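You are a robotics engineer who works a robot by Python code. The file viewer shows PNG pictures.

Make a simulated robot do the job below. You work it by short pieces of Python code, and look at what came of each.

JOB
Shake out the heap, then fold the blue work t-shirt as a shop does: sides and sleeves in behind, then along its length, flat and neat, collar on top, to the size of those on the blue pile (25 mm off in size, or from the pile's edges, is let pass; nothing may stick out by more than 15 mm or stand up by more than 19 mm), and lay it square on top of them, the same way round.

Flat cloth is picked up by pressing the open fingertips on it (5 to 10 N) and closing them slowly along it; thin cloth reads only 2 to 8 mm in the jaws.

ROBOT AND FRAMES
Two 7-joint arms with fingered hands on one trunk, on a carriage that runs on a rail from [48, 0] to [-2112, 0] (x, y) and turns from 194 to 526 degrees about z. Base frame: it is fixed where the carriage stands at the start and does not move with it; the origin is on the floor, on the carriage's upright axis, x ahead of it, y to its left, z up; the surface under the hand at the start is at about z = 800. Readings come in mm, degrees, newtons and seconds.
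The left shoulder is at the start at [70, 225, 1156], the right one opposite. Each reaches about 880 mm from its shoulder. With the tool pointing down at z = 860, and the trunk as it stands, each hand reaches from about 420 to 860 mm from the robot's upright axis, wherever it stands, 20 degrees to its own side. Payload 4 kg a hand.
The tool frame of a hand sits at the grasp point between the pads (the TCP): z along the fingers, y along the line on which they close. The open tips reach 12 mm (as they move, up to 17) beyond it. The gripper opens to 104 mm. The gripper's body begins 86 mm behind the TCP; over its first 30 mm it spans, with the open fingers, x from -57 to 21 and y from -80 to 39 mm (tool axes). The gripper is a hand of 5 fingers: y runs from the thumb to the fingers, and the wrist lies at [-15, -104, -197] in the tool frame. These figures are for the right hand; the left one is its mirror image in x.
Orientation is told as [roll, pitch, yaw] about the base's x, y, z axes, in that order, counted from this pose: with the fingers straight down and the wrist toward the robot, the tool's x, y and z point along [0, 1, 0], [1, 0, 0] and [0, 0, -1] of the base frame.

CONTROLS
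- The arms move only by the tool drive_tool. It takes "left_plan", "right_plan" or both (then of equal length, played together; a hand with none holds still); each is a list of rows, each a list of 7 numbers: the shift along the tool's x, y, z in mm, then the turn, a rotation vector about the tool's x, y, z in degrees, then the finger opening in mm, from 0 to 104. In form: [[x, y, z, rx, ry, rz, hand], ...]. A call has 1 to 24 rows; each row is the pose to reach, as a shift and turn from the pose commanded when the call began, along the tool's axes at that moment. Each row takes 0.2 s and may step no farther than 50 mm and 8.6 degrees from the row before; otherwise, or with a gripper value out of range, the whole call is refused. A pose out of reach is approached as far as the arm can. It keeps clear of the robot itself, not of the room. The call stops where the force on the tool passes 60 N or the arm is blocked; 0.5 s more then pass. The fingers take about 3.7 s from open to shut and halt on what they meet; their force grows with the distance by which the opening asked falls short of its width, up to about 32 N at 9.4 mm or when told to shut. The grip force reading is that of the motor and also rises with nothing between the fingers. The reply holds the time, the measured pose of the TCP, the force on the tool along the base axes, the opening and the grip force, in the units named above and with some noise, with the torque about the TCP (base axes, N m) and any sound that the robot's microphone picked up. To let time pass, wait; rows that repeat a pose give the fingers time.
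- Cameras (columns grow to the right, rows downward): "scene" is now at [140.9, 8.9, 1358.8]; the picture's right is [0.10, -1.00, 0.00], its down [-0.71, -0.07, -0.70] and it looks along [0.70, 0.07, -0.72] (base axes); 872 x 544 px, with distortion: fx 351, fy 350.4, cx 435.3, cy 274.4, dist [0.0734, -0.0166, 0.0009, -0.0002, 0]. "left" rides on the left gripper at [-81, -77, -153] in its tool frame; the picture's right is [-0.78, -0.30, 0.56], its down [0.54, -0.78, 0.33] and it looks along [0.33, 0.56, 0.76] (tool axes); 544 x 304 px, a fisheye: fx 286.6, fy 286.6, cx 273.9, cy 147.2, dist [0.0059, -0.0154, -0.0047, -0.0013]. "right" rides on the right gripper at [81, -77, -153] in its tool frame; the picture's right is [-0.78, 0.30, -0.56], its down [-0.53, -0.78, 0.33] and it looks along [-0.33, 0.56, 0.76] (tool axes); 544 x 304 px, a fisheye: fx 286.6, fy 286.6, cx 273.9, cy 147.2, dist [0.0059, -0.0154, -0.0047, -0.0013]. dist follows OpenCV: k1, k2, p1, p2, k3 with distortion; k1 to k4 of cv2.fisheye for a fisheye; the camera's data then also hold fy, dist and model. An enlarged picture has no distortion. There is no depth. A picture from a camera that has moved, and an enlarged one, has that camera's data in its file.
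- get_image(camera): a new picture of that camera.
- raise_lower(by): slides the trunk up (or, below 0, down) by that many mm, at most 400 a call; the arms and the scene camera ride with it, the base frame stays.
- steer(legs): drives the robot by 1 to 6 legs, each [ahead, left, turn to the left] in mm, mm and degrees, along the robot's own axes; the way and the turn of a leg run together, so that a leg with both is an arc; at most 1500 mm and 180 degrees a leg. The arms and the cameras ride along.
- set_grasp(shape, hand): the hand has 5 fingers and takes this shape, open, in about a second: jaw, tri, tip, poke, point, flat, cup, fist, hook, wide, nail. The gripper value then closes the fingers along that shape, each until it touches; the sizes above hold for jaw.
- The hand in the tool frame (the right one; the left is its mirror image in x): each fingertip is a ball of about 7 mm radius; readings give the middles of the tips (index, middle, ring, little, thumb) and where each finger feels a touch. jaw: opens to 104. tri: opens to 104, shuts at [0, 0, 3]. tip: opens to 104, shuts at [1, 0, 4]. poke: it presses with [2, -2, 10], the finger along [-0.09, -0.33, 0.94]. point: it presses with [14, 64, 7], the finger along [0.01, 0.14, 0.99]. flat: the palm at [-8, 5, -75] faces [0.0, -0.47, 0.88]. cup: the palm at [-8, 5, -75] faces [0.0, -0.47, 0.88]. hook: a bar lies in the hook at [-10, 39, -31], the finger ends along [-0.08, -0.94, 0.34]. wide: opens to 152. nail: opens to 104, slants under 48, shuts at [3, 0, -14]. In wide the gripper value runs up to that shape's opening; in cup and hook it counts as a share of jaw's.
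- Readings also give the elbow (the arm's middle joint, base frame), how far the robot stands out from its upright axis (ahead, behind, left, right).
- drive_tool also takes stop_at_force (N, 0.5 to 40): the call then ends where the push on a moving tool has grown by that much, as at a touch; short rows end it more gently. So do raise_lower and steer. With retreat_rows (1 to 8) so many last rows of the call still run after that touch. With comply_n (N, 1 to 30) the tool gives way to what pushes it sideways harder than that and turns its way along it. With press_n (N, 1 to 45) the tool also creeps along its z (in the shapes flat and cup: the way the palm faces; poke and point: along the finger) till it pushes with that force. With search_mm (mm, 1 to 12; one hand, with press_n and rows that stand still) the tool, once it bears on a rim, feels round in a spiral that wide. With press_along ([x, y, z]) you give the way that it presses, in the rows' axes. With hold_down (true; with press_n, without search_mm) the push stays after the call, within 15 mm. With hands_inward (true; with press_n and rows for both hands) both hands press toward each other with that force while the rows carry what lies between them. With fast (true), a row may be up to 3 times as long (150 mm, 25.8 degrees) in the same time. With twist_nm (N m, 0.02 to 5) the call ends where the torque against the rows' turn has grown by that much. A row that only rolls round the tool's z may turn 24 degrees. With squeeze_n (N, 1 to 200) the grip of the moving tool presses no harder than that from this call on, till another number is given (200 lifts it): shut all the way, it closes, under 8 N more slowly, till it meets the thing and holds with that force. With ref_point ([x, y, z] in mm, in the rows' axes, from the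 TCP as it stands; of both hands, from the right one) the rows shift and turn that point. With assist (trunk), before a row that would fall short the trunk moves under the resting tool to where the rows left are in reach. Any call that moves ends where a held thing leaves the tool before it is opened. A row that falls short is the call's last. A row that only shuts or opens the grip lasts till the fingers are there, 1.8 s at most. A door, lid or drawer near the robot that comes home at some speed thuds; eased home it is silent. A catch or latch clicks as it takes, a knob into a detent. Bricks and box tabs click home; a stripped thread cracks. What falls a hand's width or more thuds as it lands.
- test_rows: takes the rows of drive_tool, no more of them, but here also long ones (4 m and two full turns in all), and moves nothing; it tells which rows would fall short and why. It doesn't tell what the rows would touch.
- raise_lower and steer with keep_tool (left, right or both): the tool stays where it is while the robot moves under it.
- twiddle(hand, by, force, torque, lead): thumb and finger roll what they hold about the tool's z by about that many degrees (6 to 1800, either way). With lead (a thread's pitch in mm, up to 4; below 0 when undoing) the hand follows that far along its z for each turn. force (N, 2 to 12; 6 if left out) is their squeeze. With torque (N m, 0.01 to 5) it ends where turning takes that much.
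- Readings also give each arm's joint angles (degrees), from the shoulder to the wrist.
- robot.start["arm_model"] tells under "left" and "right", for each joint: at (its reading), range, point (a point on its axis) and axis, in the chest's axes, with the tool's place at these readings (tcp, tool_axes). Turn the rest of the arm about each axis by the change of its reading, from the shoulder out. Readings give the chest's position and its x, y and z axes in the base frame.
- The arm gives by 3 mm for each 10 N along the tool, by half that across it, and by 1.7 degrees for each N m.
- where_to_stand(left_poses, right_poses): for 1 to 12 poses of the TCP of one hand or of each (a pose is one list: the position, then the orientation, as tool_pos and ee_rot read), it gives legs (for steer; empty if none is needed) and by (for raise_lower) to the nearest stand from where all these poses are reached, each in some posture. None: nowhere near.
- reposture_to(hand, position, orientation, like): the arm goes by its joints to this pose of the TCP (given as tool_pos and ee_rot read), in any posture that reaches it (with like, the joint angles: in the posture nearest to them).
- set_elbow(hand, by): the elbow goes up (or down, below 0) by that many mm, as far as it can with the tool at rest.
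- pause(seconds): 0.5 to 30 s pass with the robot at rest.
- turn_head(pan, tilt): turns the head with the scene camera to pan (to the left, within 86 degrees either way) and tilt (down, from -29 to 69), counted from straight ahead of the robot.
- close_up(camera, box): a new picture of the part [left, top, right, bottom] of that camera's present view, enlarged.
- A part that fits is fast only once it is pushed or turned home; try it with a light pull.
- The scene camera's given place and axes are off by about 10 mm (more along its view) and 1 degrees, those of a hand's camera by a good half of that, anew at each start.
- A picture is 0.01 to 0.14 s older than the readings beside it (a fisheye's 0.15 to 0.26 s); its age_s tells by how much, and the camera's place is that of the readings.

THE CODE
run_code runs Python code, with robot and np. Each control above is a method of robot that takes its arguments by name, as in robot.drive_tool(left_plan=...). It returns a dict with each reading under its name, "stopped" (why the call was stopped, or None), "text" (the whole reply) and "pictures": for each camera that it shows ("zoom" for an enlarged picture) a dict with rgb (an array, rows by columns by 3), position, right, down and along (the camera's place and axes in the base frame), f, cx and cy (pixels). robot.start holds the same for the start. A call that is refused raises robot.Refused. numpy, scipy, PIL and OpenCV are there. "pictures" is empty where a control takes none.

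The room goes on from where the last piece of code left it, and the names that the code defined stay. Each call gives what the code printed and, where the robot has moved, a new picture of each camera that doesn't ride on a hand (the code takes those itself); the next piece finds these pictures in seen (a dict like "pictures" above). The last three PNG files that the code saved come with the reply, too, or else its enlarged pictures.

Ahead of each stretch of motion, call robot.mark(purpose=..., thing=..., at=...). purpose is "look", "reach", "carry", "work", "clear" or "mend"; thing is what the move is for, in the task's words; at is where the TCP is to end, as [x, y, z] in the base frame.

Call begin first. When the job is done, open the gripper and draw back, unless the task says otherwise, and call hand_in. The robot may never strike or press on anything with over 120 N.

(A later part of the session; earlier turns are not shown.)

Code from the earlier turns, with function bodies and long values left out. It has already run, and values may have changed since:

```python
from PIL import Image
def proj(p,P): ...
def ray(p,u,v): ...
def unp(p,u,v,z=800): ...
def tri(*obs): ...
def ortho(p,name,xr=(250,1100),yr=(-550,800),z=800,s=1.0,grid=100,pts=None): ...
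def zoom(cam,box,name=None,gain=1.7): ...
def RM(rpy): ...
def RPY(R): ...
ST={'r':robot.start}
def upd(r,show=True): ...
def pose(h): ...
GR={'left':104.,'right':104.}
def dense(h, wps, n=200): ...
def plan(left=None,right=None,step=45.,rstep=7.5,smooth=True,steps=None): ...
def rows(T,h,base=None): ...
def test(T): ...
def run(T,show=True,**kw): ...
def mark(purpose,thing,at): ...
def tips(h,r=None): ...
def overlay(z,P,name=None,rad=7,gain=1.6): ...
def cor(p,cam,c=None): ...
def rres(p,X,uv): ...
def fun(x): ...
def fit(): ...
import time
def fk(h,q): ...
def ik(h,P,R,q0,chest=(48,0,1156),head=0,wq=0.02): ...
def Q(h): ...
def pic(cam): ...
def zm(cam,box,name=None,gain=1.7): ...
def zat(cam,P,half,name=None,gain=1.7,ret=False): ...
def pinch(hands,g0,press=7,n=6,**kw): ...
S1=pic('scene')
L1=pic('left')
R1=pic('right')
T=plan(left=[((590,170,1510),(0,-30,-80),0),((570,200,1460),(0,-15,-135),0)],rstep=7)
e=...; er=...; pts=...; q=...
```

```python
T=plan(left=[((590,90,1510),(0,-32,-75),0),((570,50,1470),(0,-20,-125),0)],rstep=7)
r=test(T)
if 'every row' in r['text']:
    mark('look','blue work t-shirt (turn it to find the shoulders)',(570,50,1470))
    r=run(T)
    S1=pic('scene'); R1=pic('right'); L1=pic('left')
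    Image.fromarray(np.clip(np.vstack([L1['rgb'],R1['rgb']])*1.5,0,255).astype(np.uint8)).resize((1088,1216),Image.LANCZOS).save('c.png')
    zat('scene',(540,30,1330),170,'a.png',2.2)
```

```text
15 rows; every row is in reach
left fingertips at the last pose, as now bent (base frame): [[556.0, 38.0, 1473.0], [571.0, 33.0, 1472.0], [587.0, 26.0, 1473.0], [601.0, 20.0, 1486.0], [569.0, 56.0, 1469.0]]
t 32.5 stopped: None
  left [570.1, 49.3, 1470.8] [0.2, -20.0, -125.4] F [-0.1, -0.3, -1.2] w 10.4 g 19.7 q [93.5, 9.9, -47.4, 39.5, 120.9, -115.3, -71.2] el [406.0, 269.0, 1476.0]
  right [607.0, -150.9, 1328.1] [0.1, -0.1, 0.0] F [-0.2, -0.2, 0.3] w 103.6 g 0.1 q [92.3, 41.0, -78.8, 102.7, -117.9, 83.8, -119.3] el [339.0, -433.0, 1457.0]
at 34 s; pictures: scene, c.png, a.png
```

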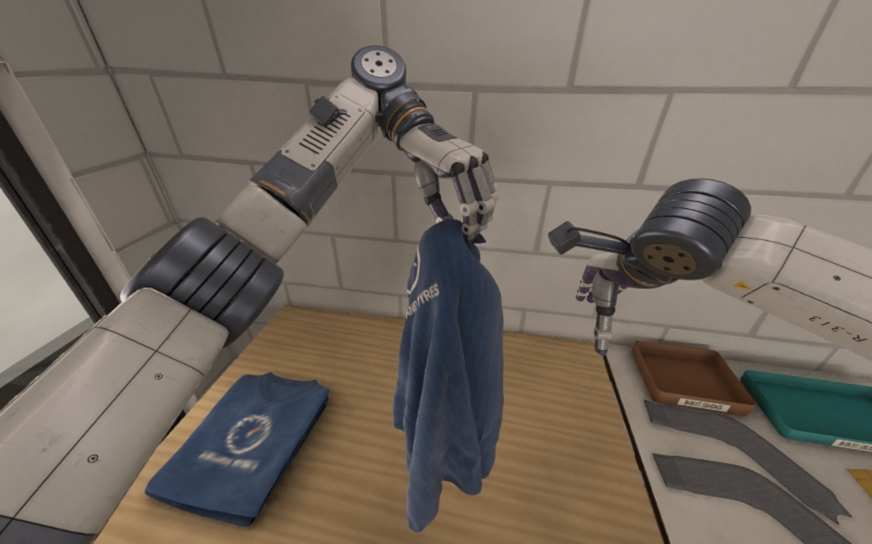

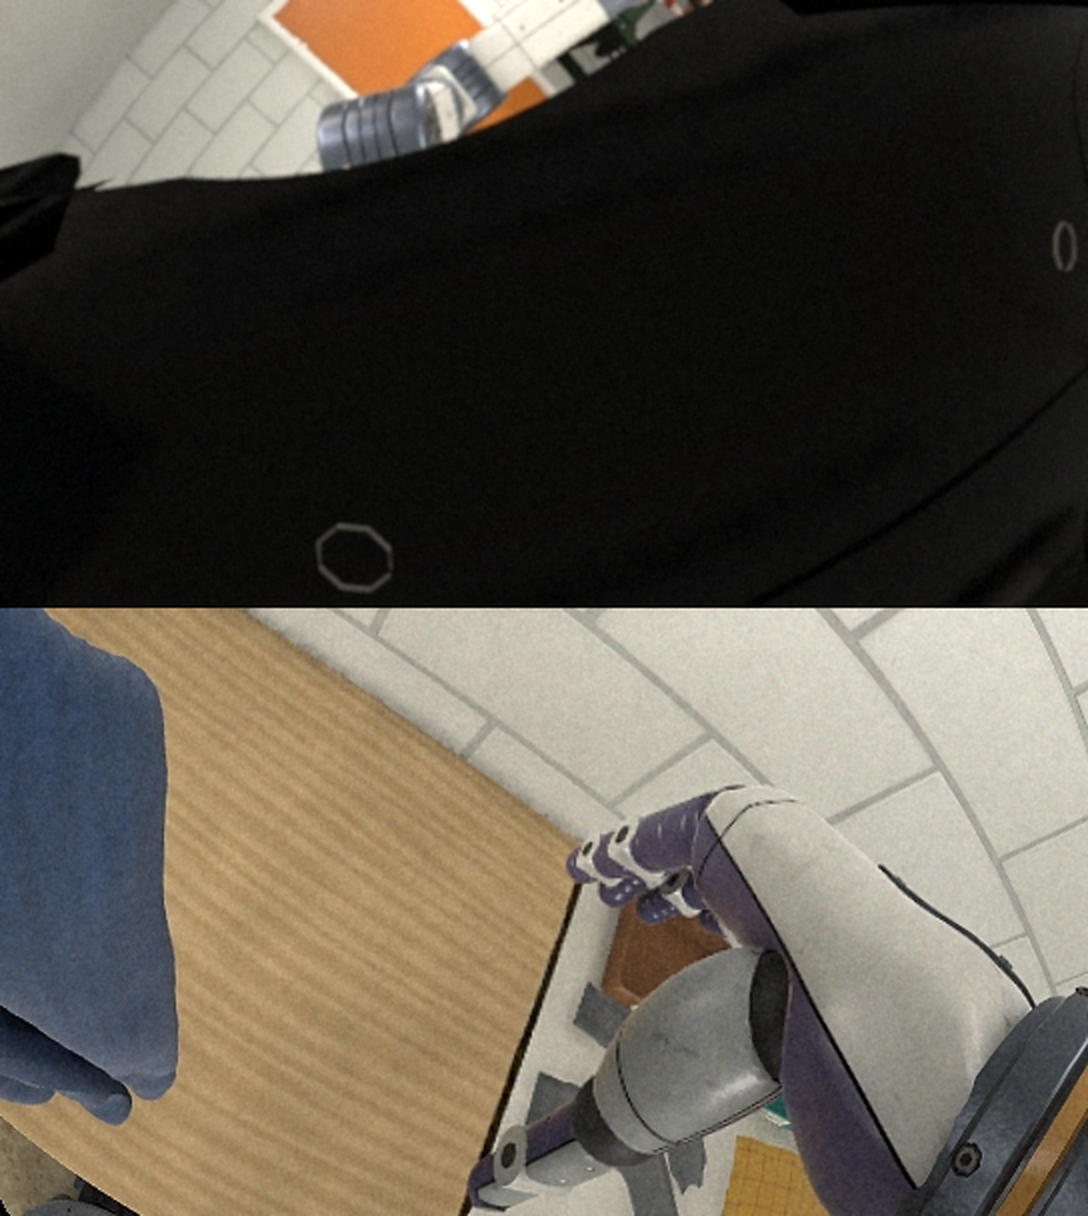

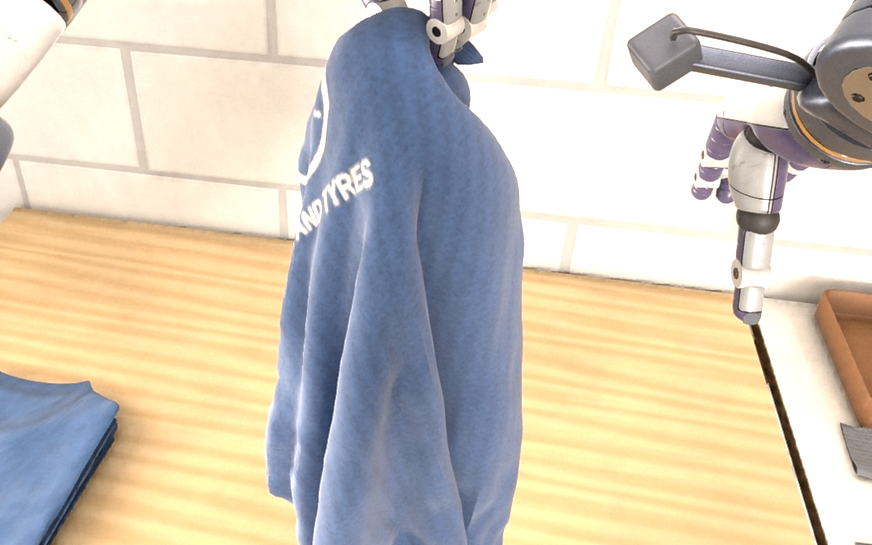

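```python
upd(ST['r'])
S1=pic('scene'); R1=pic('right')
Za=zm('scene',[380,205,520,340],'a.png',2.2)
Zb=zm('scene',[370,330,520,540],'b.png',2.2)
Zr=zm('right',[0,0,130,270],'c.png',2.0)
```

```text
t 32.5 stopped: None
  left [570.1, 49.3, 1470.8] [0.2, -20.0, -125.4] F [-0.1, -0.3, -1.2] w 10.4 g 19.7 q [93.5, 9.9, -47.4, 39.5, 120.9, -115.3, -71.2] el [406.0, 269.0, 1476.0]
  right [607.0, -150.9, 1328.1] [0.1, -0.1, 0.0] F [-0.2, -0.2, 0.3] w 103.6 g 0.1 q [92.3, 41.0, -78.8, 102.7, -117.9, 83.8, -119.3] el [339.0, -433.0, 1457.0]
at 36 s; pictures: a.png, b.png, c.png
```

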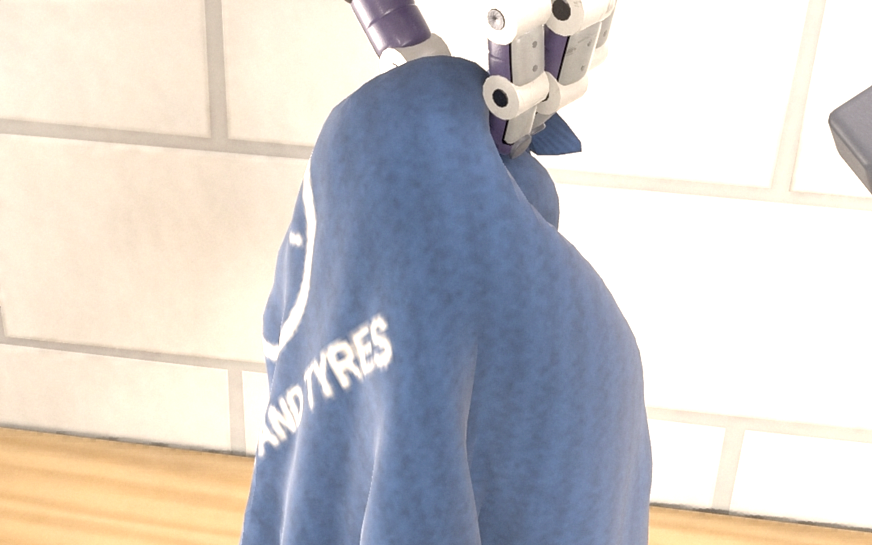

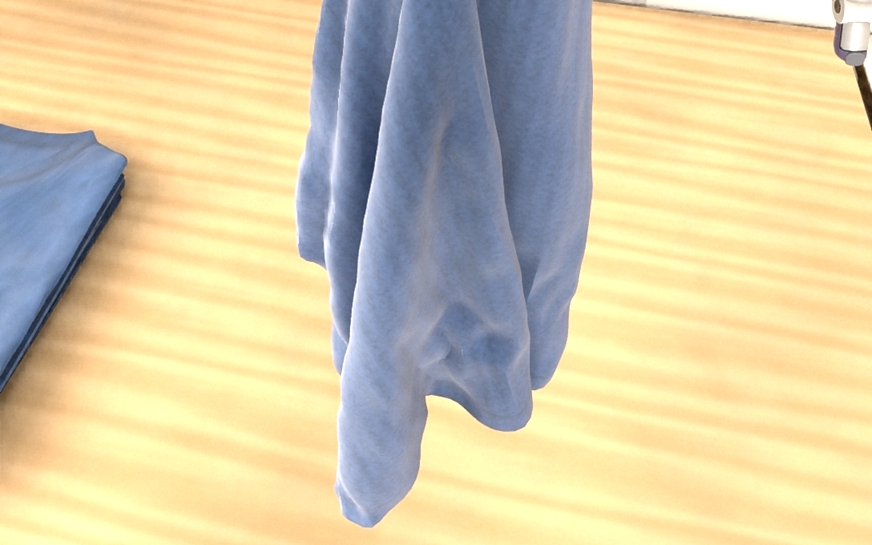

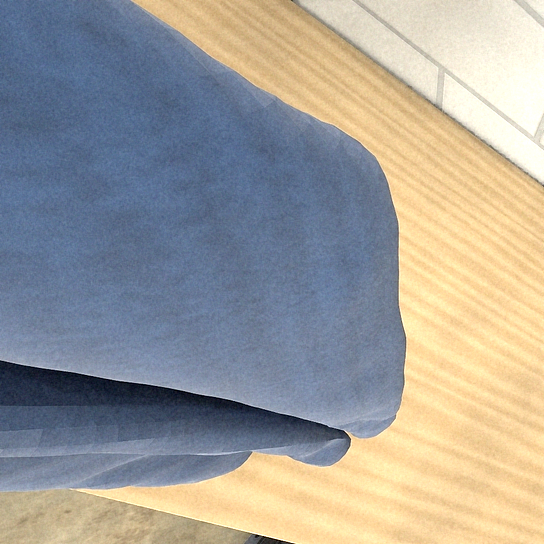

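```python
def handcam(h,P,o):
    R=RM(o) if np.ndim(o)==1 else o; p0=(R1 if h=='right' else L1); P0,Rr=HC[h]
    q=dict(p0); q['position']=np.array(P)+R@(Rr.T@(p0['position']-P0))
    for k in('right','down','along'): q[k]=R@Rr.T@p0[k]
    return q
L1=pic('left'); HC={h:pose(h) for h in('left','right')}
pts=np.array([(570,50,1470),(650,-10,1350),(700,0,1250),(560,-20,1250),(620,0,1100),(560,0,950)])
for P,o in [((700,-230,1330),(0,-40,20)),((720,-250,1330),(0,-50,30)),((750,-220,1330),(0,-45,45)),((700,-230,1300),(0,-60,30)),((760,-200,1330),(-30,-40,40)),((760,-200,1330),(30,-40,20)),((780,-180,1350),(0,-35,50))]:
    c=handcam('right',P,o); q,e,er,pp=ik('right',P,o,Q('right'),ST['r']['chest position'])
    print(P,o,c['position'].round(),proj(c,pts).round().tolist(),q.round(),round(e))
```

```text
(700, -230, 1330) (0, -40, 20) [ 528. -206. 1396.] [[75.0, -158.0], [43.0, -10.0], [36.0, 94.0], [-73.0, 128.0], [-33.0, 220.0], [-41.0, 295.0]] [  74.   59.  -73.  101. -148.   27. -129.] 0
(720, -250, 1330) (0, -50, 30) [ 539. -260. 1368.] [[75.0, -142.0], [46.0, -5.0], [32.0, 100.0], [-69.0, 89.0], [-46.0, 211.0], [-56.0, 286.0]] [  76.   60.  -81.   90. -138.   -1. -139.] 0
(750, -220, 1330) (0, -45, 45) [ 580. -274. 1382.] [[92.0, -132.0], [74.0, 3.0], [67.0, 107.0], [-46.0, 84.0], [-19.0, 202.0], [-43.0, 267.0]] [ 100.   48. -116.   70. -155.  -26. -108.] 0
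(700, -230, 1300) (0, -60, 30) [ 515. -242. 1309.] [[112.0, -140.0], [84.0, -6.0], [52.0, 105.0], [-51.0, 63.0], [-45.0, 221.0], [-55.0, 304.0]] [  42.   54.  -46.   94. -144.   -3. -151.] 0
(760, -200, 1330) (-30, -40, 40) [ 579. -162. 1349.] [[-10000.0, -200.0], [111.0, -132.0], [21.0, 9.0], [-10000.0, 13.0], [-89.0, 133.0], [-10000.0, 204.0]] [  70.   46.  -68.   92. -163.   30. -143.] 0
(760, -200, 1330) (30, -40, 20) [ 605. -260. 1412.] [[-23.0, -36.0], [19.0, 99.0], [64.0, 191.0], [-45.0, 230.0], [31.0, 308.0], [36.0, 372.0]] [  72.   49.  -68.   82.  -90.   16. -171.] 21
(780, -180, 1350) (0, -35, 50) [ 623. -240. 1429.] [[74.0, -137.0], [57.0, 18.0], [68.0, 121.0], [-53.0, 111.0], [-9.0, 207.0], [-30.0, 260.0]] [ 106.   43. -117.   81.  -90.    1. -171.] 32
at 36 s; pictures: none, as the robot has not moved
```

```python
for P,o in [((660,-200,1330),(0,-60,75)),((660,-220,1330),(0,-70,85)),((700,-200,1330),(0,-65,90)),((640,-220,1330),(0,-75,70)),((680,-200,1340),(0,-55,100)),((700,-200,1330),(0,-80,80))]:
    c=handcam('right',P,o); q=Q('right')
    for p_,o_,g in plan(right=[(P,o,None)])['right']: q,e,er,pp=ik('right',p_,o_,q,ST['r']['chest position'])
    print(P,o,c['position'].round(),proj(c,pts).round().tolist(),q.round(),round(e))
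```

```text
(660, -200, 1330) (0, -60, 75) [ 538. -340. 1339.] [[191.0, 11.0], [197.0, 121.0], [185.0, 204.0], [89.0, 157.0], [86.0, 268.0], [30.0, 318.0]] [ 102.   42. -137.   61. -133.  -74. -122.] 0
(660, -220, 1330) (0, -70, 85) [ 564. -378. 1310.] [[190.0, 62.0], [200.0, 157.0], [192.0, 237.0], [101.0, 189.0], [97.0, 300.0], [39.0, 347.0]] [  87.   34. -127.   36. -133.  -96. -113.] 0
(700, -200, 1330) (0, -65, 90) [ 618. -367. 1325.] [[192.0, 40.0], [195.0, 136.0], [187.0, 222.0], [91.0, 167.0], [88.0, 282.0], [33.0, 326.0]] [  81.   20. -121.    7. -138. -104. -100.] 14
(640, -220, 1330) (0, -75, 70) [ 507. -345. 1296.] [[160.0, 52.0], [171.0, 154.0], [161.0, 237.0], [70.0, 189.0], [66.0, 308.0], [14.0, 361.0]] [  90.   50. -122.   67. -129.  -75. -131.] 0
(680, -200, 1340) (0, -55, 100) [ 628. -377. 1364.] [[240.0, 46.0], [240.0, 143.0], [230.0, 224.0], [140.0, 170.0], [134.0, 271.0], [76.0, 307.0]] [  86.   19. -128.    7. -143. -110.  -99.] 20
(700, -200, 1330) (0, -80, 80) [ 592. -343. 1282.] [[145.0, 58.0], [153.0, 155.0], [146.0, 248.0], [43.0, 187.0], [45.0, 320.0], [-2.0, 367.0]] [  76.   21. -115.   11. -127. -100. -106.] 0
at 36 s; pictures: none, as the robot has not moved
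```

```python
mark('reach','blue work t-shirt (shoulder)',(645,-210,1330))
T=plan(right=[((645,-210,1330),(0,-65,75),70)])
r=run(T)
S1=pic('scene'); R1=pic('right')
Image.fromarray(np.clip(R1['rgb']*1.7,0,255).astype(np.uint8)).resize((1088,608),Image.LANCZOS).save('c.png')
Zr=zm('right',[40,0,270,230],'a.png',2.2)
```

```text
t 41.4 stopped: None
  left [569.5, 49.6, 1470.5] [0.2, -20.0, -125.3] F [0.2, -0.4, -1.5] w 10.4 g 19.9 q [93.4, 9.8, -47.0, 39.5, 120.5, -115.4, -71.0] el [406.0, 268.0, 1475.0]
  right [643.8, -209.7, 1329.9] [0.1, -65.1, 75.0] F [0.5, 0.7, -0.8] w 71.1 g 0.1 q [94.5, 47.8, -123.6, 63.6, -139.6, -72.7, -121.6] el [311.0, -466.0, 1449.0]
at 42 s; pictures: scene, c.png, a.png
```

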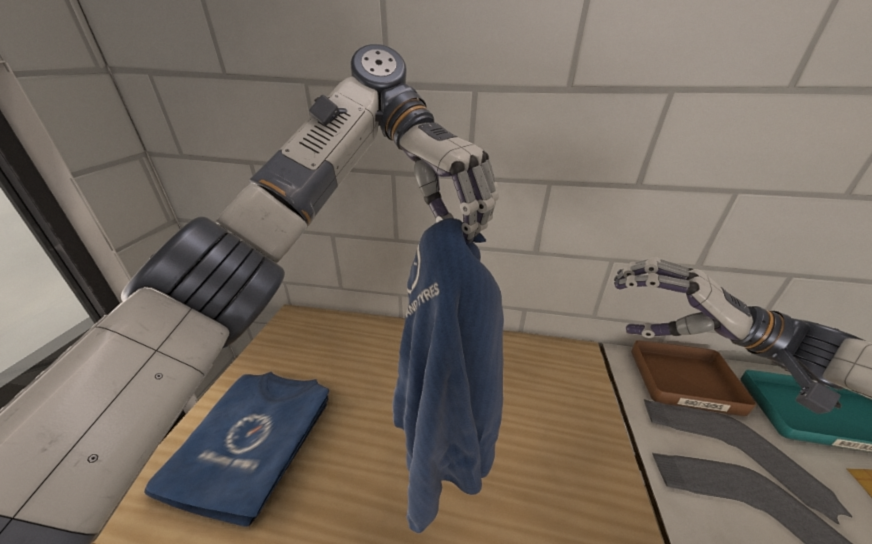

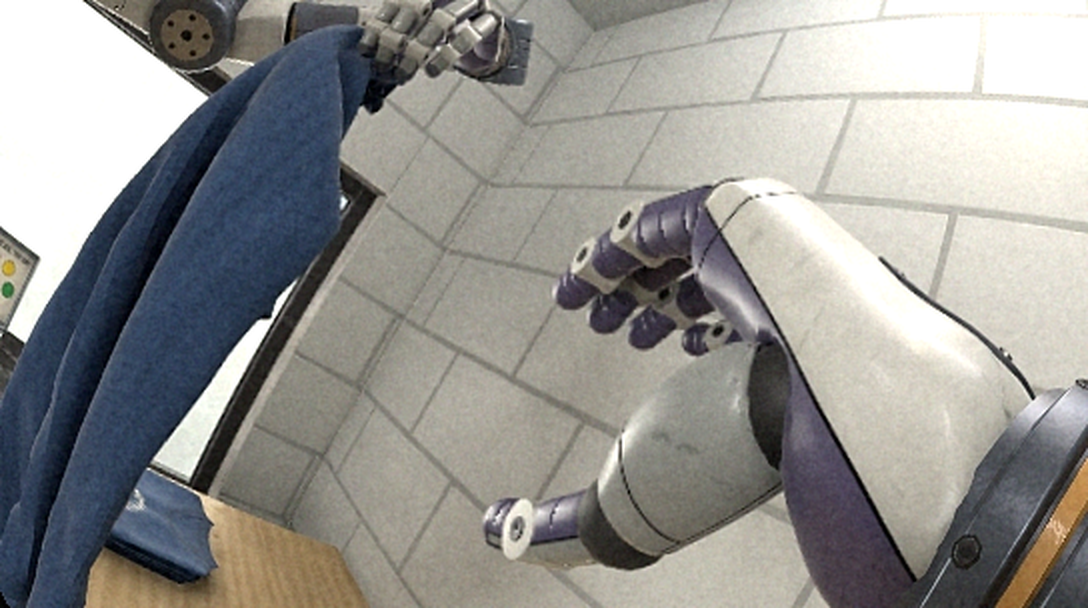

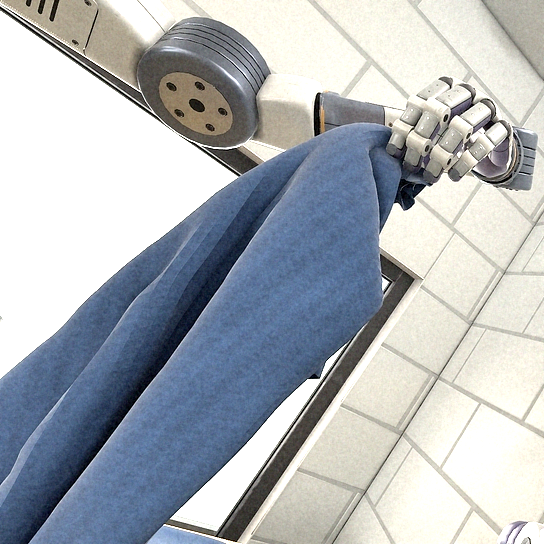

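```python
HC['right']=pose('right')
Rold=handcam('right',(607.0,-150.9,1328.1),(0.1,-0.1,0))
for n,a,b in [('A',(486,478),(77,244)),('B',(472,494),(57,256)),('C',(419,531),(15,246))]: print(n,*tri((S1,*a),(Rold,*b)))
print('corner',*tri((Rold,77,36),(R1,169,115)))
Zr2=zm('right',[0,170,130,304],'a.png',2.5)
Zb=zm('scene',[400,420,510,540],'b.png',2.2)
Zr3=zm('right',[120,0,220,100],'c.png',2.5)
```

```text
A [523.61 -27.52 997.89] [3.0, 3.0]
B [ 489.28   -5.74 1002.95] [4.7, 4.7]
C [448.69  82.87 929.37] [3.5, 3.5]
corner [ 606.81    0.01 1356.53] [1.5, 1.5]
at 42 s; pictures: a.png, b.png, c.png
```

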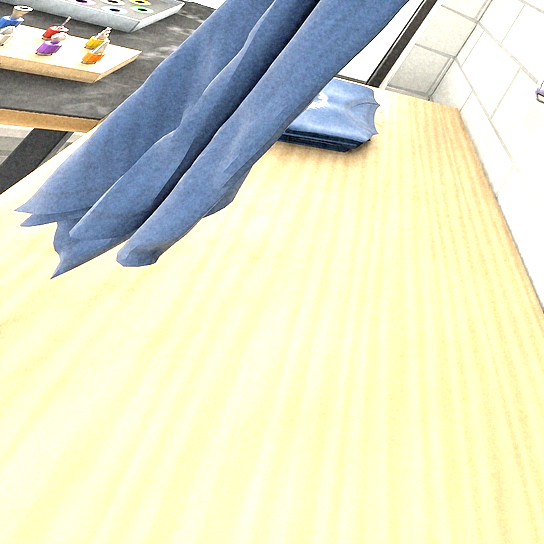

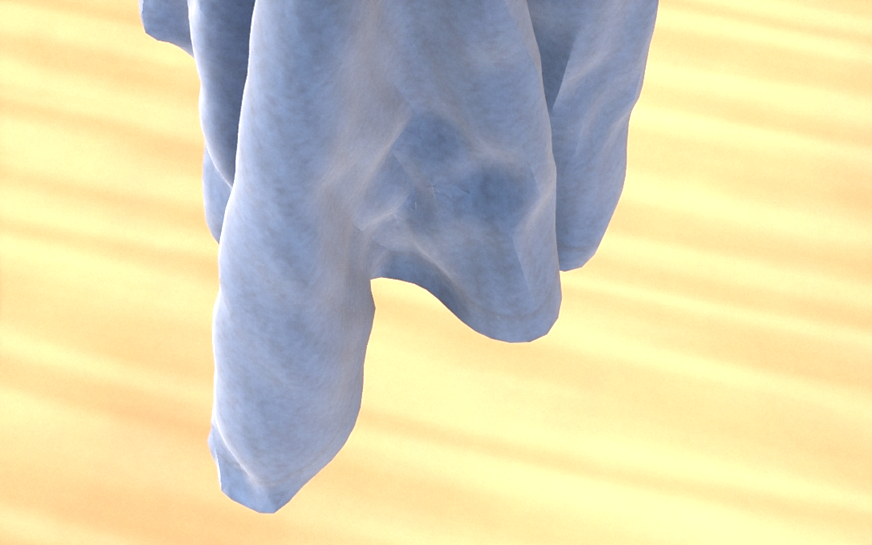

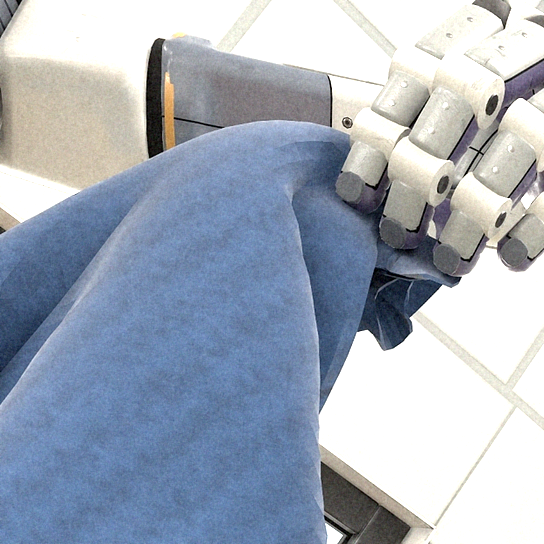

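```python
T=plan(left=[((600,110,1570),(0,-32,-75),0),((620,150,1660),(0,-45,-30),0)],
       right=[((610,-200,1230),(40,-45,40),60),((570,-130,1120),(80,0,-10),56)],rstep=7)
r=test(T)
for h in T:
    q=Q(h)
    for p,o,g in T[h]: q,e,er,pp=ik(h,p,o,q,ST['r']['chest position'])
    print(h,q.round(),round(e),pp[3].round(),pp[5].round())
```

```text
18 rows; every row is in reach
left fingertips at the last pose, as now bent (base frame): [[631.0, 140.0, 1668.0], [634.0, 155.0, 1665.0], [639.0, 172.0, 1665.0], [641.0, 189.0, 1675.0], [614.0, 146.0, 1656.0]]
right fingertips at the last pose, as now bent (base frame): [[614.0, -133.0, 1125.0], [613.0, -136.0, 1108.0], [613.0, -143.0, 1093.0], [611.0, -158.0, 1080.0], [529.0, -120.0, 1119.0]]
left [ 98.  44. -47.  96.  69. -61.  24.] 0 [ 322.  449. 1489.] [ 443.  270. 1726.]
right [  73.   51. -123.   94.  -90.  -37. -110.] 0 [ 285. -478. 1366.] [ 433. -306. 1139.]
at 42 s; pictures: scene
```

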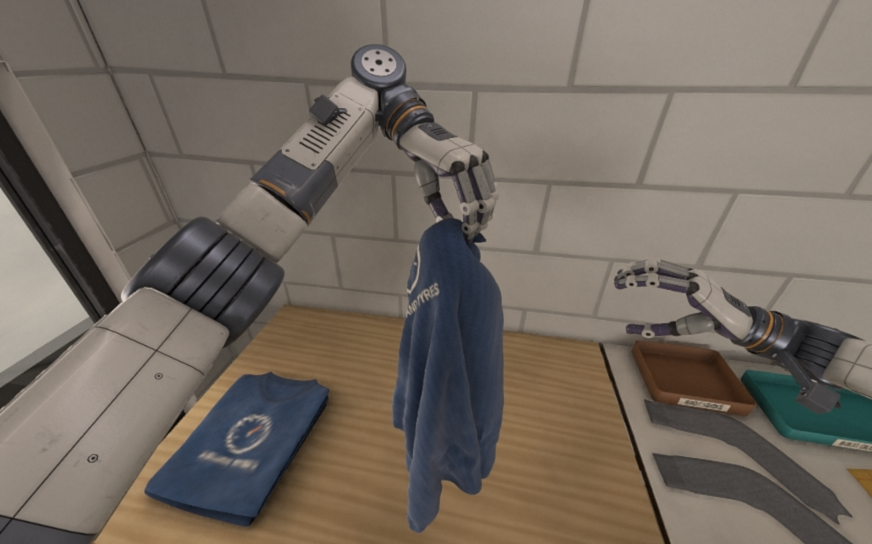

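```python
T=plan(left=[((600,110,1570),(0,-32,-75),0),((620,150,1660),(0,-45,-30),0)],
       right=[((610,-200,1230),(40,-45,40),76),((570,-130,1120),(80,0,-10),80)],rstep=7)
mark('reach','blue work t-shirt (hem corner)',(570,-130,1120))
r=run(T)
time.sleep(1.5)
S1=pic('scene'); R1=pic('right')
Image.fromarray(np.clip(R1['rgb']*1.7,0,255).astype(np.uint8)).resize((1088,608),Image.LANCZOS).save('c.png')
Zs=zat('scene',(575,40,1130),110,'a.png',2.2)
Zr=zat('right',(575,40,1130),110,'b.png',2.0)
```

```text
t 46.6 stopped: None
  left [620.8, 150.5, 1660.3] [-0.3, -45.2, -29.5] F [-0.2, -0.1, -1.2] w 6.4 g 20.0 q [102.8, 46.8, -55.4, 96.5, 71.8, -56.4, 26.5] el [306.0, 461.0, 1508.0]
  right [570.8, -130.2, 1119.2] [79.8, 0.2, -10.1] F [0.3, 0.3, -0.7] w 80.9 g 0.1 q [66.3, 53.0, -112.6, 94.0, -94.2, -31.9, -109.7] el [268.0, -486.0, 1347.0]
at 49 s; pictures: scene, c.png, a.png, b.png
```

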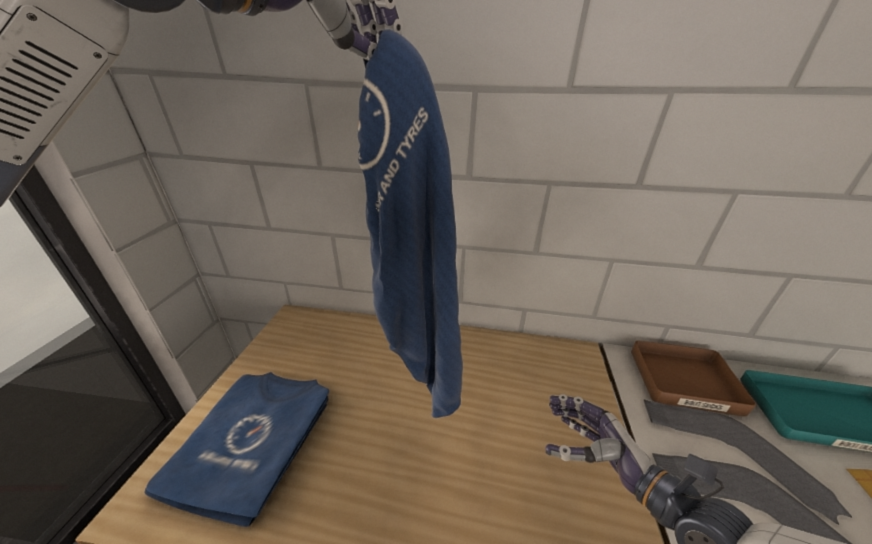

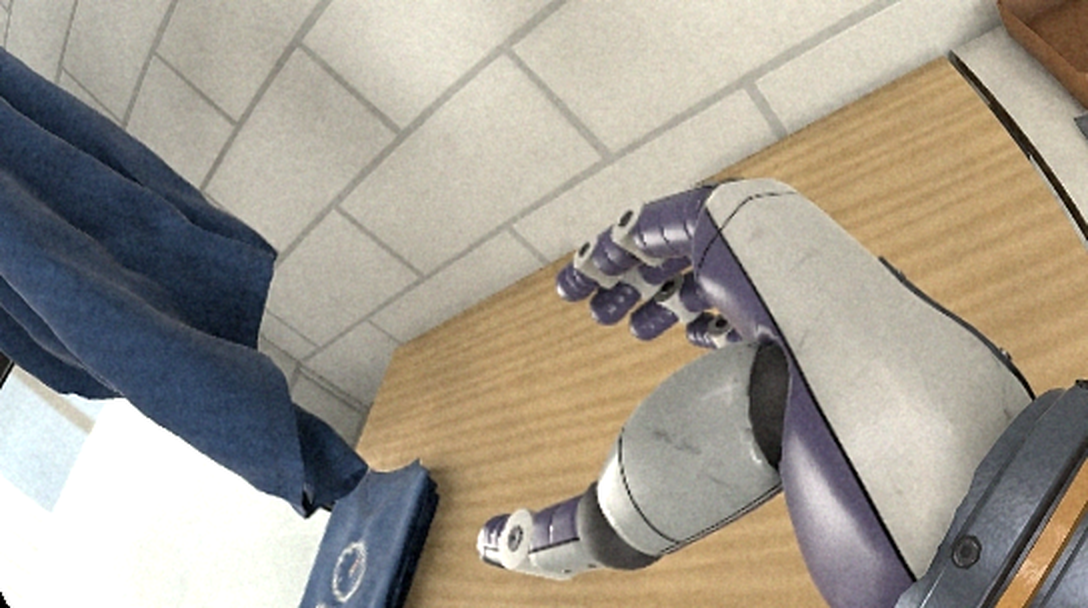

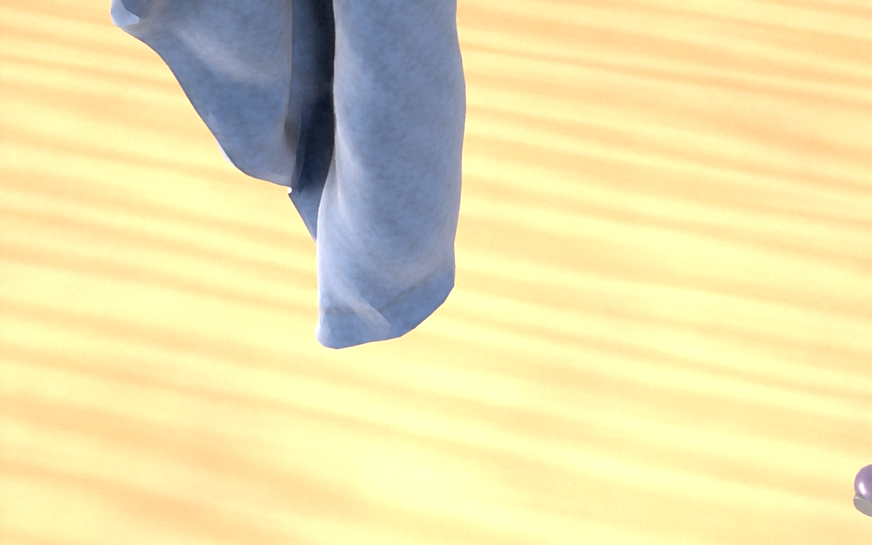

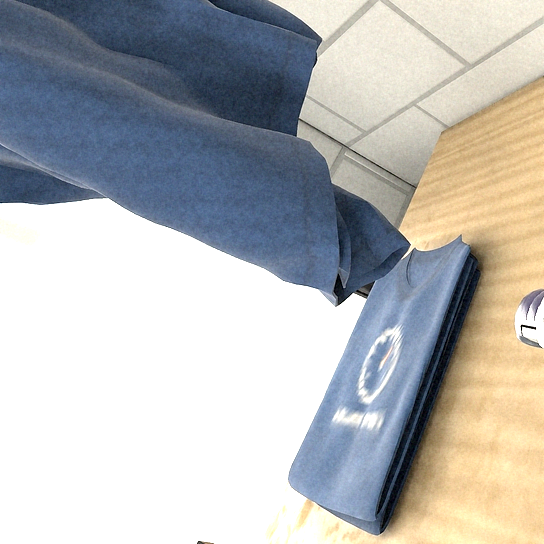

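```python
print('C',*tri((Zs,330,346),(Zr,338,305)))
print('C right',*tri((Zs,454,287),(Zr,325,165)))
print('D?',*tri((Zs,290,193),(Zr,408,245)))
o,d=ray(Zr,408,245)
for t in range(280,560,30): X=o+d*t; print(X.round(),proj(Zs,X).round())
print(ST['r']['left_fingertips'])
Zr2=zm('right',[125,180,205,265],'b.png',2.6)
Zl=zm('left',[220,120,380,280],'a.png',2.0)
```

```text
C [ 555.28   77.17 1105.74] [0.4, 0.4]
C right [ 581.62   27.78 1152.25] [21.9, 21.9]
D? [ 629.02  109.27 1074.58] [15.0, 15.0]
[ 570.   -8. 1118.] [562. 327.]
[ 580.   18. 1106.] [494. 313.]
[ 591.   43. 1095.] [429. 299.]
[ 601.   69. 1083.] [368. 286.]
[ 611.   95. 1072.] [310. 273.]
[ 622.  120. 1060.] [255. 262.]
[ 632.  146. 1049.] [203. 250.]
[ 642.  172. 1037.] [153. 240.]
[ 653.  198. 1026.] [105. 230.]
[ 663.  223. 1014.] [ 60. 220.]
[[-6.3, 15.6, 5.6], [10.0, 12.3, 3.4], [26.8, 7.6, 1.5], [42.8, 8.6, -12.2], [-1.9, -5.5, 0.9]]
at 49 s; pictures: b.png, a.png
```

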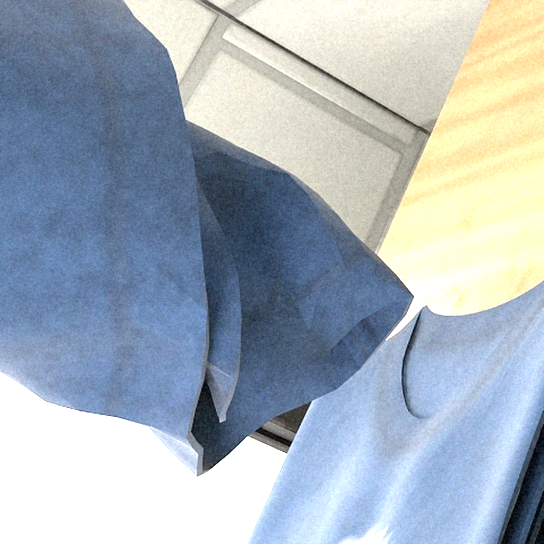

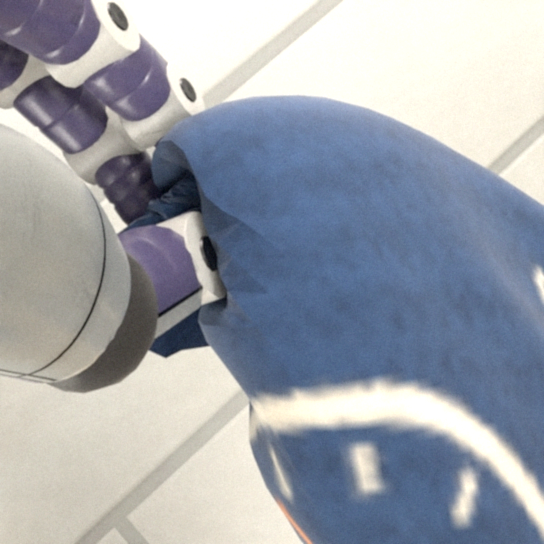

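```python
ZD1=Zr2
mark('reach','blue work t-shirt (hem corner)',(603,85,1100))
r=run(plan(right=[((600,0,1085),(90,0,-5),66)],step=35))
R1=pic('right')
Zr=zat('right',(600,80,1100),75,'b.png',2.4)
Zs=zat('scene',(590,60,1110),80,'a.png',2.2)
o,d=ray(ZD1,412,296)
for t in range(330,430,15): X=o+d*t; print(X.round(),proj(Zr,X).round(),proj(Zs,X).round())
```

```text
t 50.5 stopped: None
  left [620.1, 150.1, 1660.1] [-0.2, -45.1, -29.6] F [0.2, 0.1, -1.4] w 6.4 g 19.4 q [102.8, 46.8, -55.4, 96.5, 72.0, -56.5, 26.3] el [306.0, 462.0, 1507.0]
  right [599.9, -0.0, 1086.5] [90.2, -0.4, -5.1] F [0.3, 0.5, -1.2] w 66.6 g 0.0 q [59.4, 29.6, -110.6, 73.2, -97.6, -41.0, -100.0] el [329.0, -376.0, 1281.0]
[ 588.   34. 1098.] [370. 235.] [526. 323.]
[ 593.   47. 1092.] [371. 238.] [481. 313.]
[ 598.   60. 1087.] [373. 240.] [437. 304.]
[ 604.   73. 1081.] [375. 242.] [395. 295.]
[ 609.   85. 1075.] [376. 244.] [354. 286.]
[ 614.   98. 1069.] [377. 246.] [313. 277.]
[ 619.  111. 1063.] [378. 247.] [274. 269.]
at 51 s; pictures: scene, b.png, a.png
```

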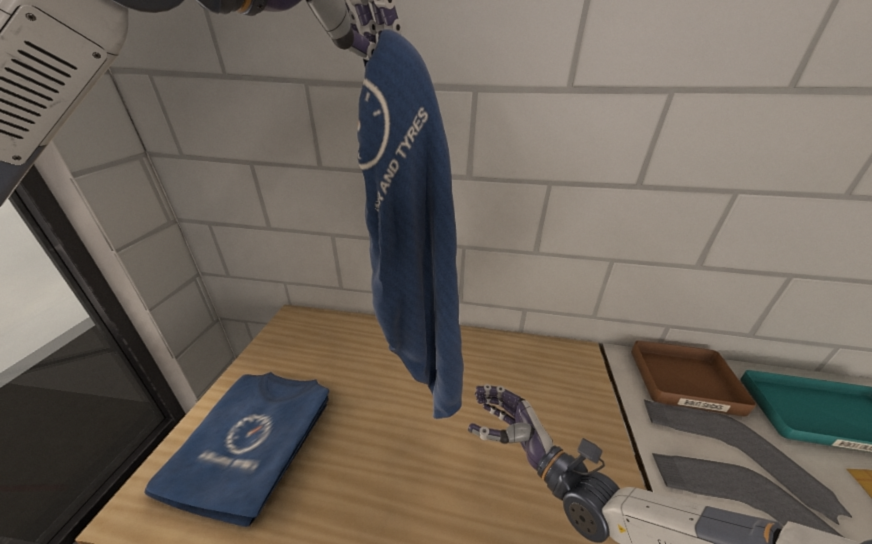

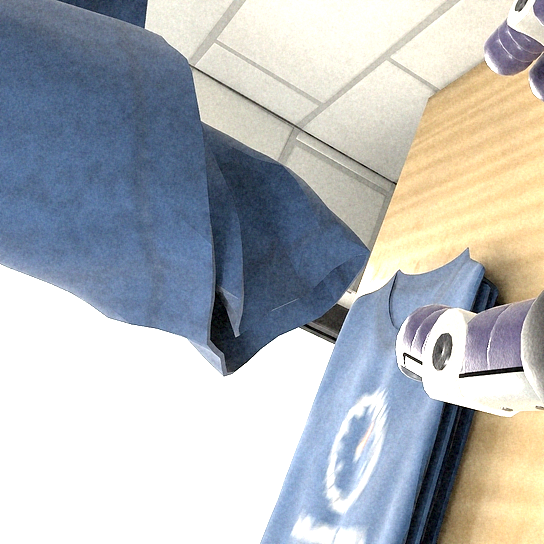

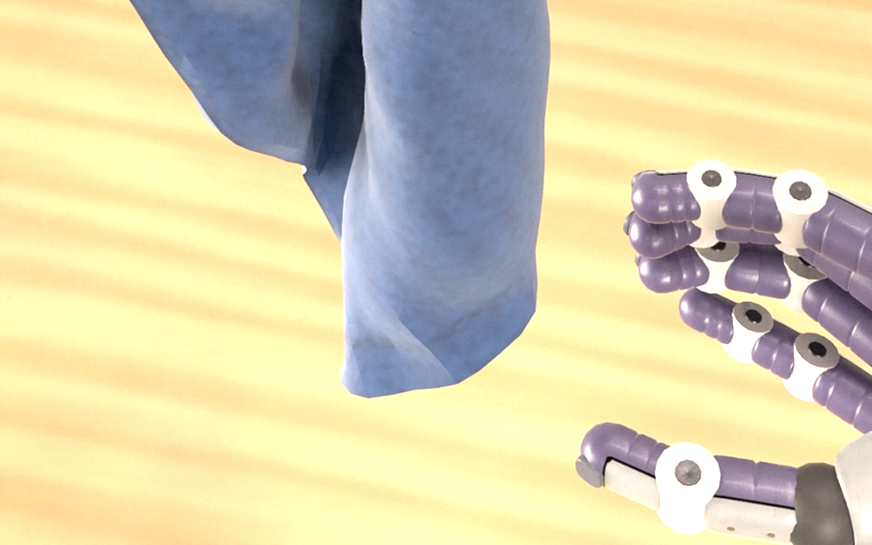

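```python
r=run(plan(right=[((597,50,1098),None,86),((597,90,1105),None,86)],step=25),show=False)
z=zat('right',pose('right')[0],60,'a.png',2.2)
def shut(hands,sq=None,n=3):
    rw=[[0,0,0,0,0,0,0.]]*n
    r=robot.drive_tool(**{h+'_plan':rw for h in hands},**({'squeeze_n':sq} if sq else {}))
    for h in hands: GR[h]=0.
    return upd(r)
r=shut(['right'],24,4); print(r['right_fingertips'])
z=zat('right',pose('right')[0],50,'b.png',2.2)
Zs=zat('scene',(590,80,1110),70,'c.png',2.2)
```

```text
t 58.9 stopped: None
  left [620.5, 150.7, 1659.8] [-0.3, -45.1, -29.5] F [0.1, -0.1, -1.4] w 6.4 g 19.6 q [102.8, 46.8, -55.4, 96.4, 72.0, -56.5, 26.3] el [306.0, 462.0, 1507.0]
  right [597.3, 90.0, 1104.0] [90.1, -0.3, -5.2] F [0.1, 0.4, -1.0] w 0.0 g 24.1 q [58.0, 20.9, -105.4, 73.4, -86.5, -35.9, -114.1] el [342.0, -328.0, 1266.0]
[[7.4, 4.9, 5.5], [-9.5, -1.9, 3.3], [-26.3, 0.1, 0.9], [-43.6, 1.4, -11.4], [-0.6, -2.3, 2.4]]
at 59 s; pictures: scene, a.png, b.png, c.png
```

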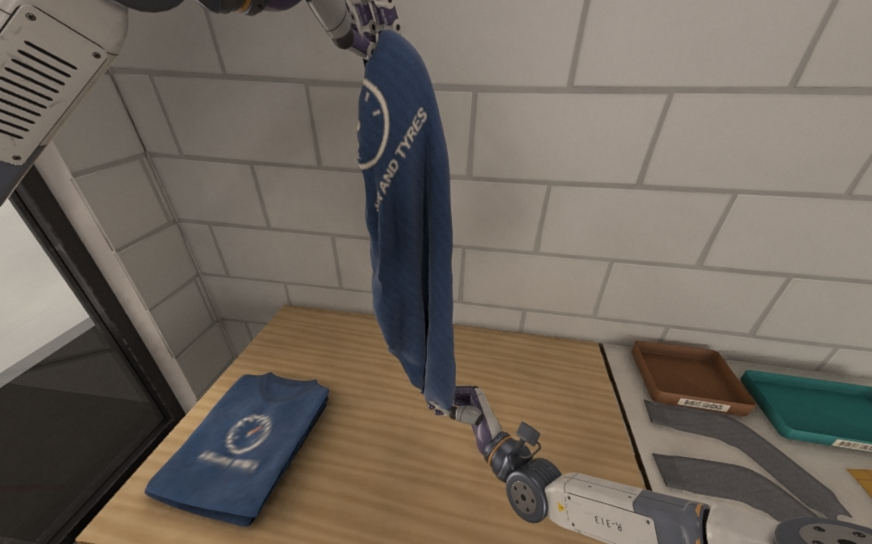

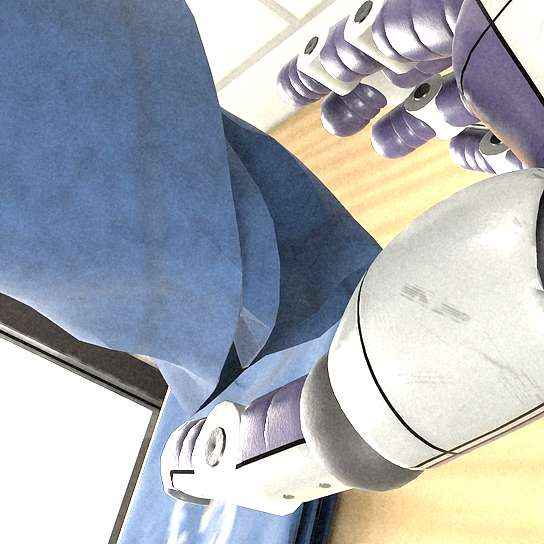

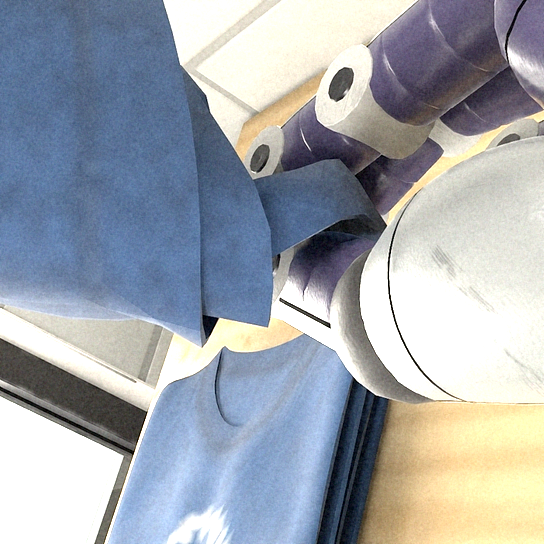

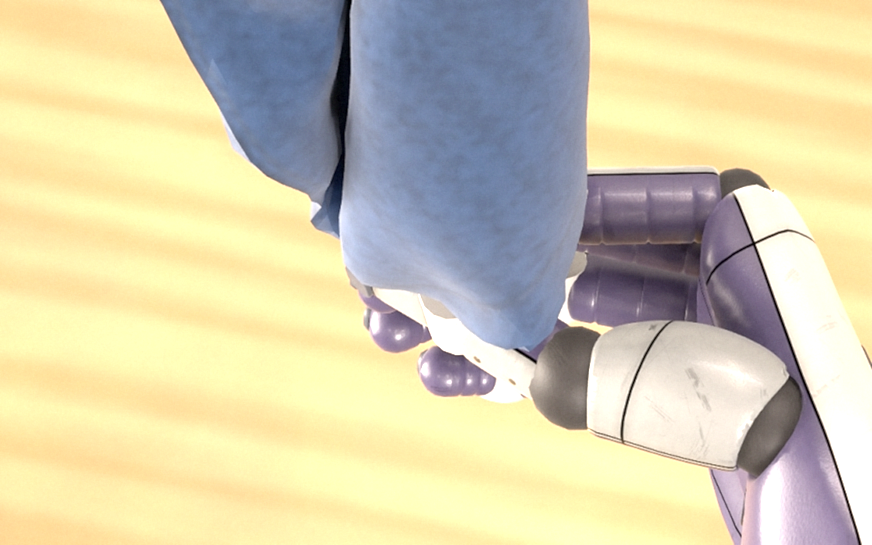

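```python
T=plan(left=[((620,210,1610),(0,-42,-30),0),((620,260,1500),(0,-40,-30),0)],
       right=[((600,-60,1230),(60,-10,0),0),((610,-230,1500),(15,-35,15),0)],step=40,rstep=6)
r=test(T)
if 'every row' in r['text']:
    mark('work','blue work t-shirt (spread it between the hands)',(610,-230,1500))
    r=run(T); print(r['right_fingertips'])
    time.sleep(1)
    zat('scene',(610,0,1330),260,'a.png',2.0)
    zat('right',pose('right')[0],60,'b.png',2.2)
```

```text
15 rows; every row is in reach
left fingertips at the last pose, as now bent (base frame): [[630.0, 248.0, 1506.0], [636.0, 264.0, 1505.0], [639.0, 280.0, 1505.0], [640.0, 298.0, 1515.0], [616.0, 260.0, 1496.0]]
right fingertips at the last pose, as now bent (base frame): [[615.0, -220.0, 1501.0], [615.0, -237.0, 1495.0], [623.0, -254.0, 1494.0], [624.0, -273.0, 1501.0], [611.0, -229.0, 1498.0]]
t 63.4 stopped: None
  left [620.3, 260.3, 1499.9] [0.1, -39.8, -30.3] F [0.0, -0.4, -0.7] w 6.7 g 20.3 q [82.5, 67.9, -55.1, 105.1, 84.1, -41.5, 9.8] el [214.0, 534.0, 1435.0]
  right [611.5, -230.0, 1501.2] [14.8, -34.9, 15.4] F [0.4, 0.6, -0.8] w 0.0 g 24.6 q [75.9, 61.5, -43.7, 108.1, -106.6, 53.6, -149.5] el [243.0, -517.0, 1413.0]
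[[7.5, 6.3, 4.9], [-9.5, -1.9, 3.3], [-26.3, 0.1, 0.9], [-43.6, 1.4, -11.4], [-0.5, -2.4, 2.4]]
at 65 s; pictures: scene, a.png, b.png
```

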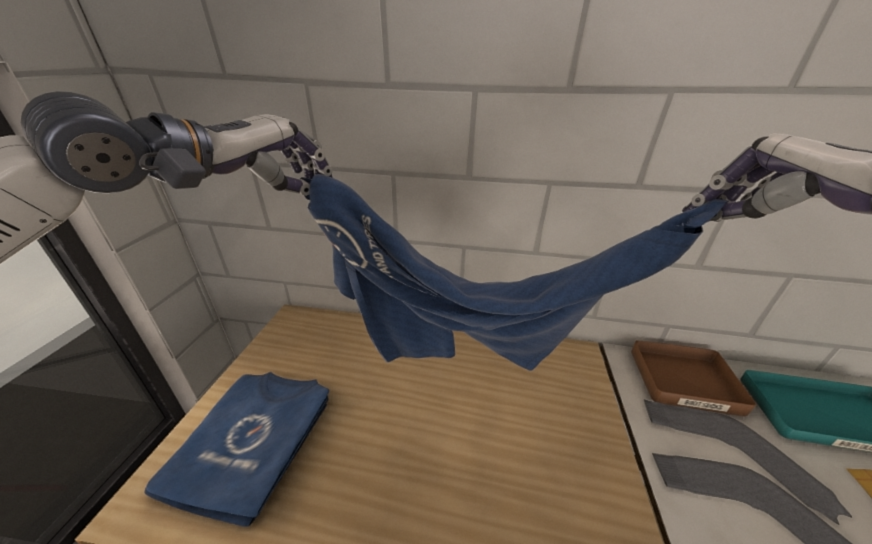

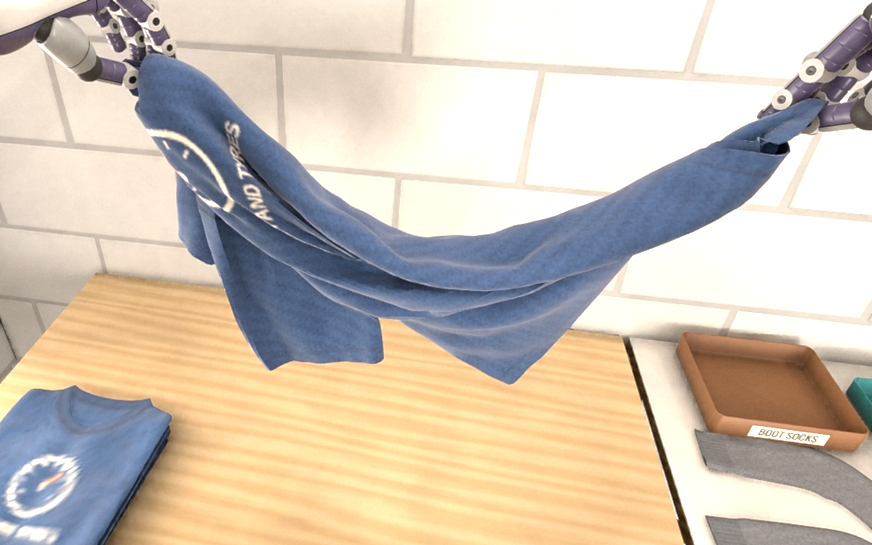

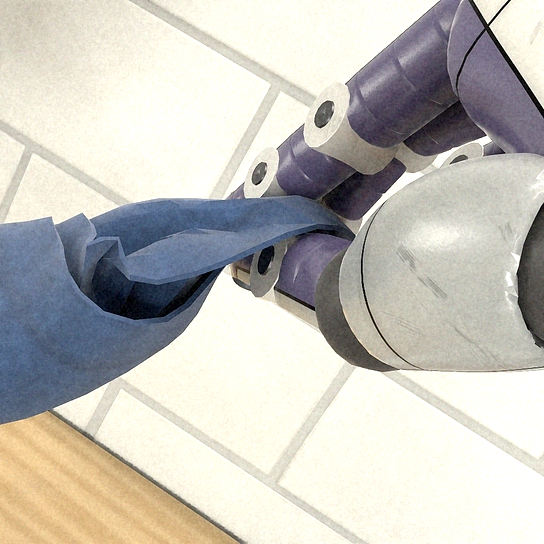

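```python
S1=pic('scene'); R1=pic('right'); L1=pic('left')
def unx(p,u,v,x): o,d=ray(p,u,v); return o+d*(x-o[0])/d[0]
for n,uv in dict(hem2=(531,369),cuffa=(388,361),cuffb=(454,356),other=(345,296),sag=(480,283)).items(): print(n,[unx(S1,*uv,x).round() for x in (580,620,660)])
Image.fromarray(np.clip(np.vstack([L1['rgb'],R1['rgb']])*1.7,0,255).astype(np.uint8)).resize((1088,1216),Image.LANCZOS).save('c.png')
zm('scene',[300,165,500,370],'a.png',2.4); zm('scene',[480,190,730,380],'b.png',2.4)
```

```text
hem2 [array([ 580.,  -74., 1234.]), array([ 620.,  -83., 1192.]), array([ 660.,  -92., 1150.])]
cuffa [array([ 580.,  165., 1207.]), array([ 620.,  180., 1162.]), array([ 660.,  194., 1117.])]
cuffb [array([ 580.,   50., 1240.]), array([ 620.,   54., 1198.]), array([ 660.,   57., 1156.])]
other [array([ 580.,  226., 1340.]), array([ 620.,  246., 1308.]), array([ 660.,  267., 1276.])]
sag [array([ 580.,   19., 1390.]), array([ 620.,   19., 1363.]), array([ 660.,   20., 1336.])]
at 65 s; pictures: c.png, a.png, b.png
```

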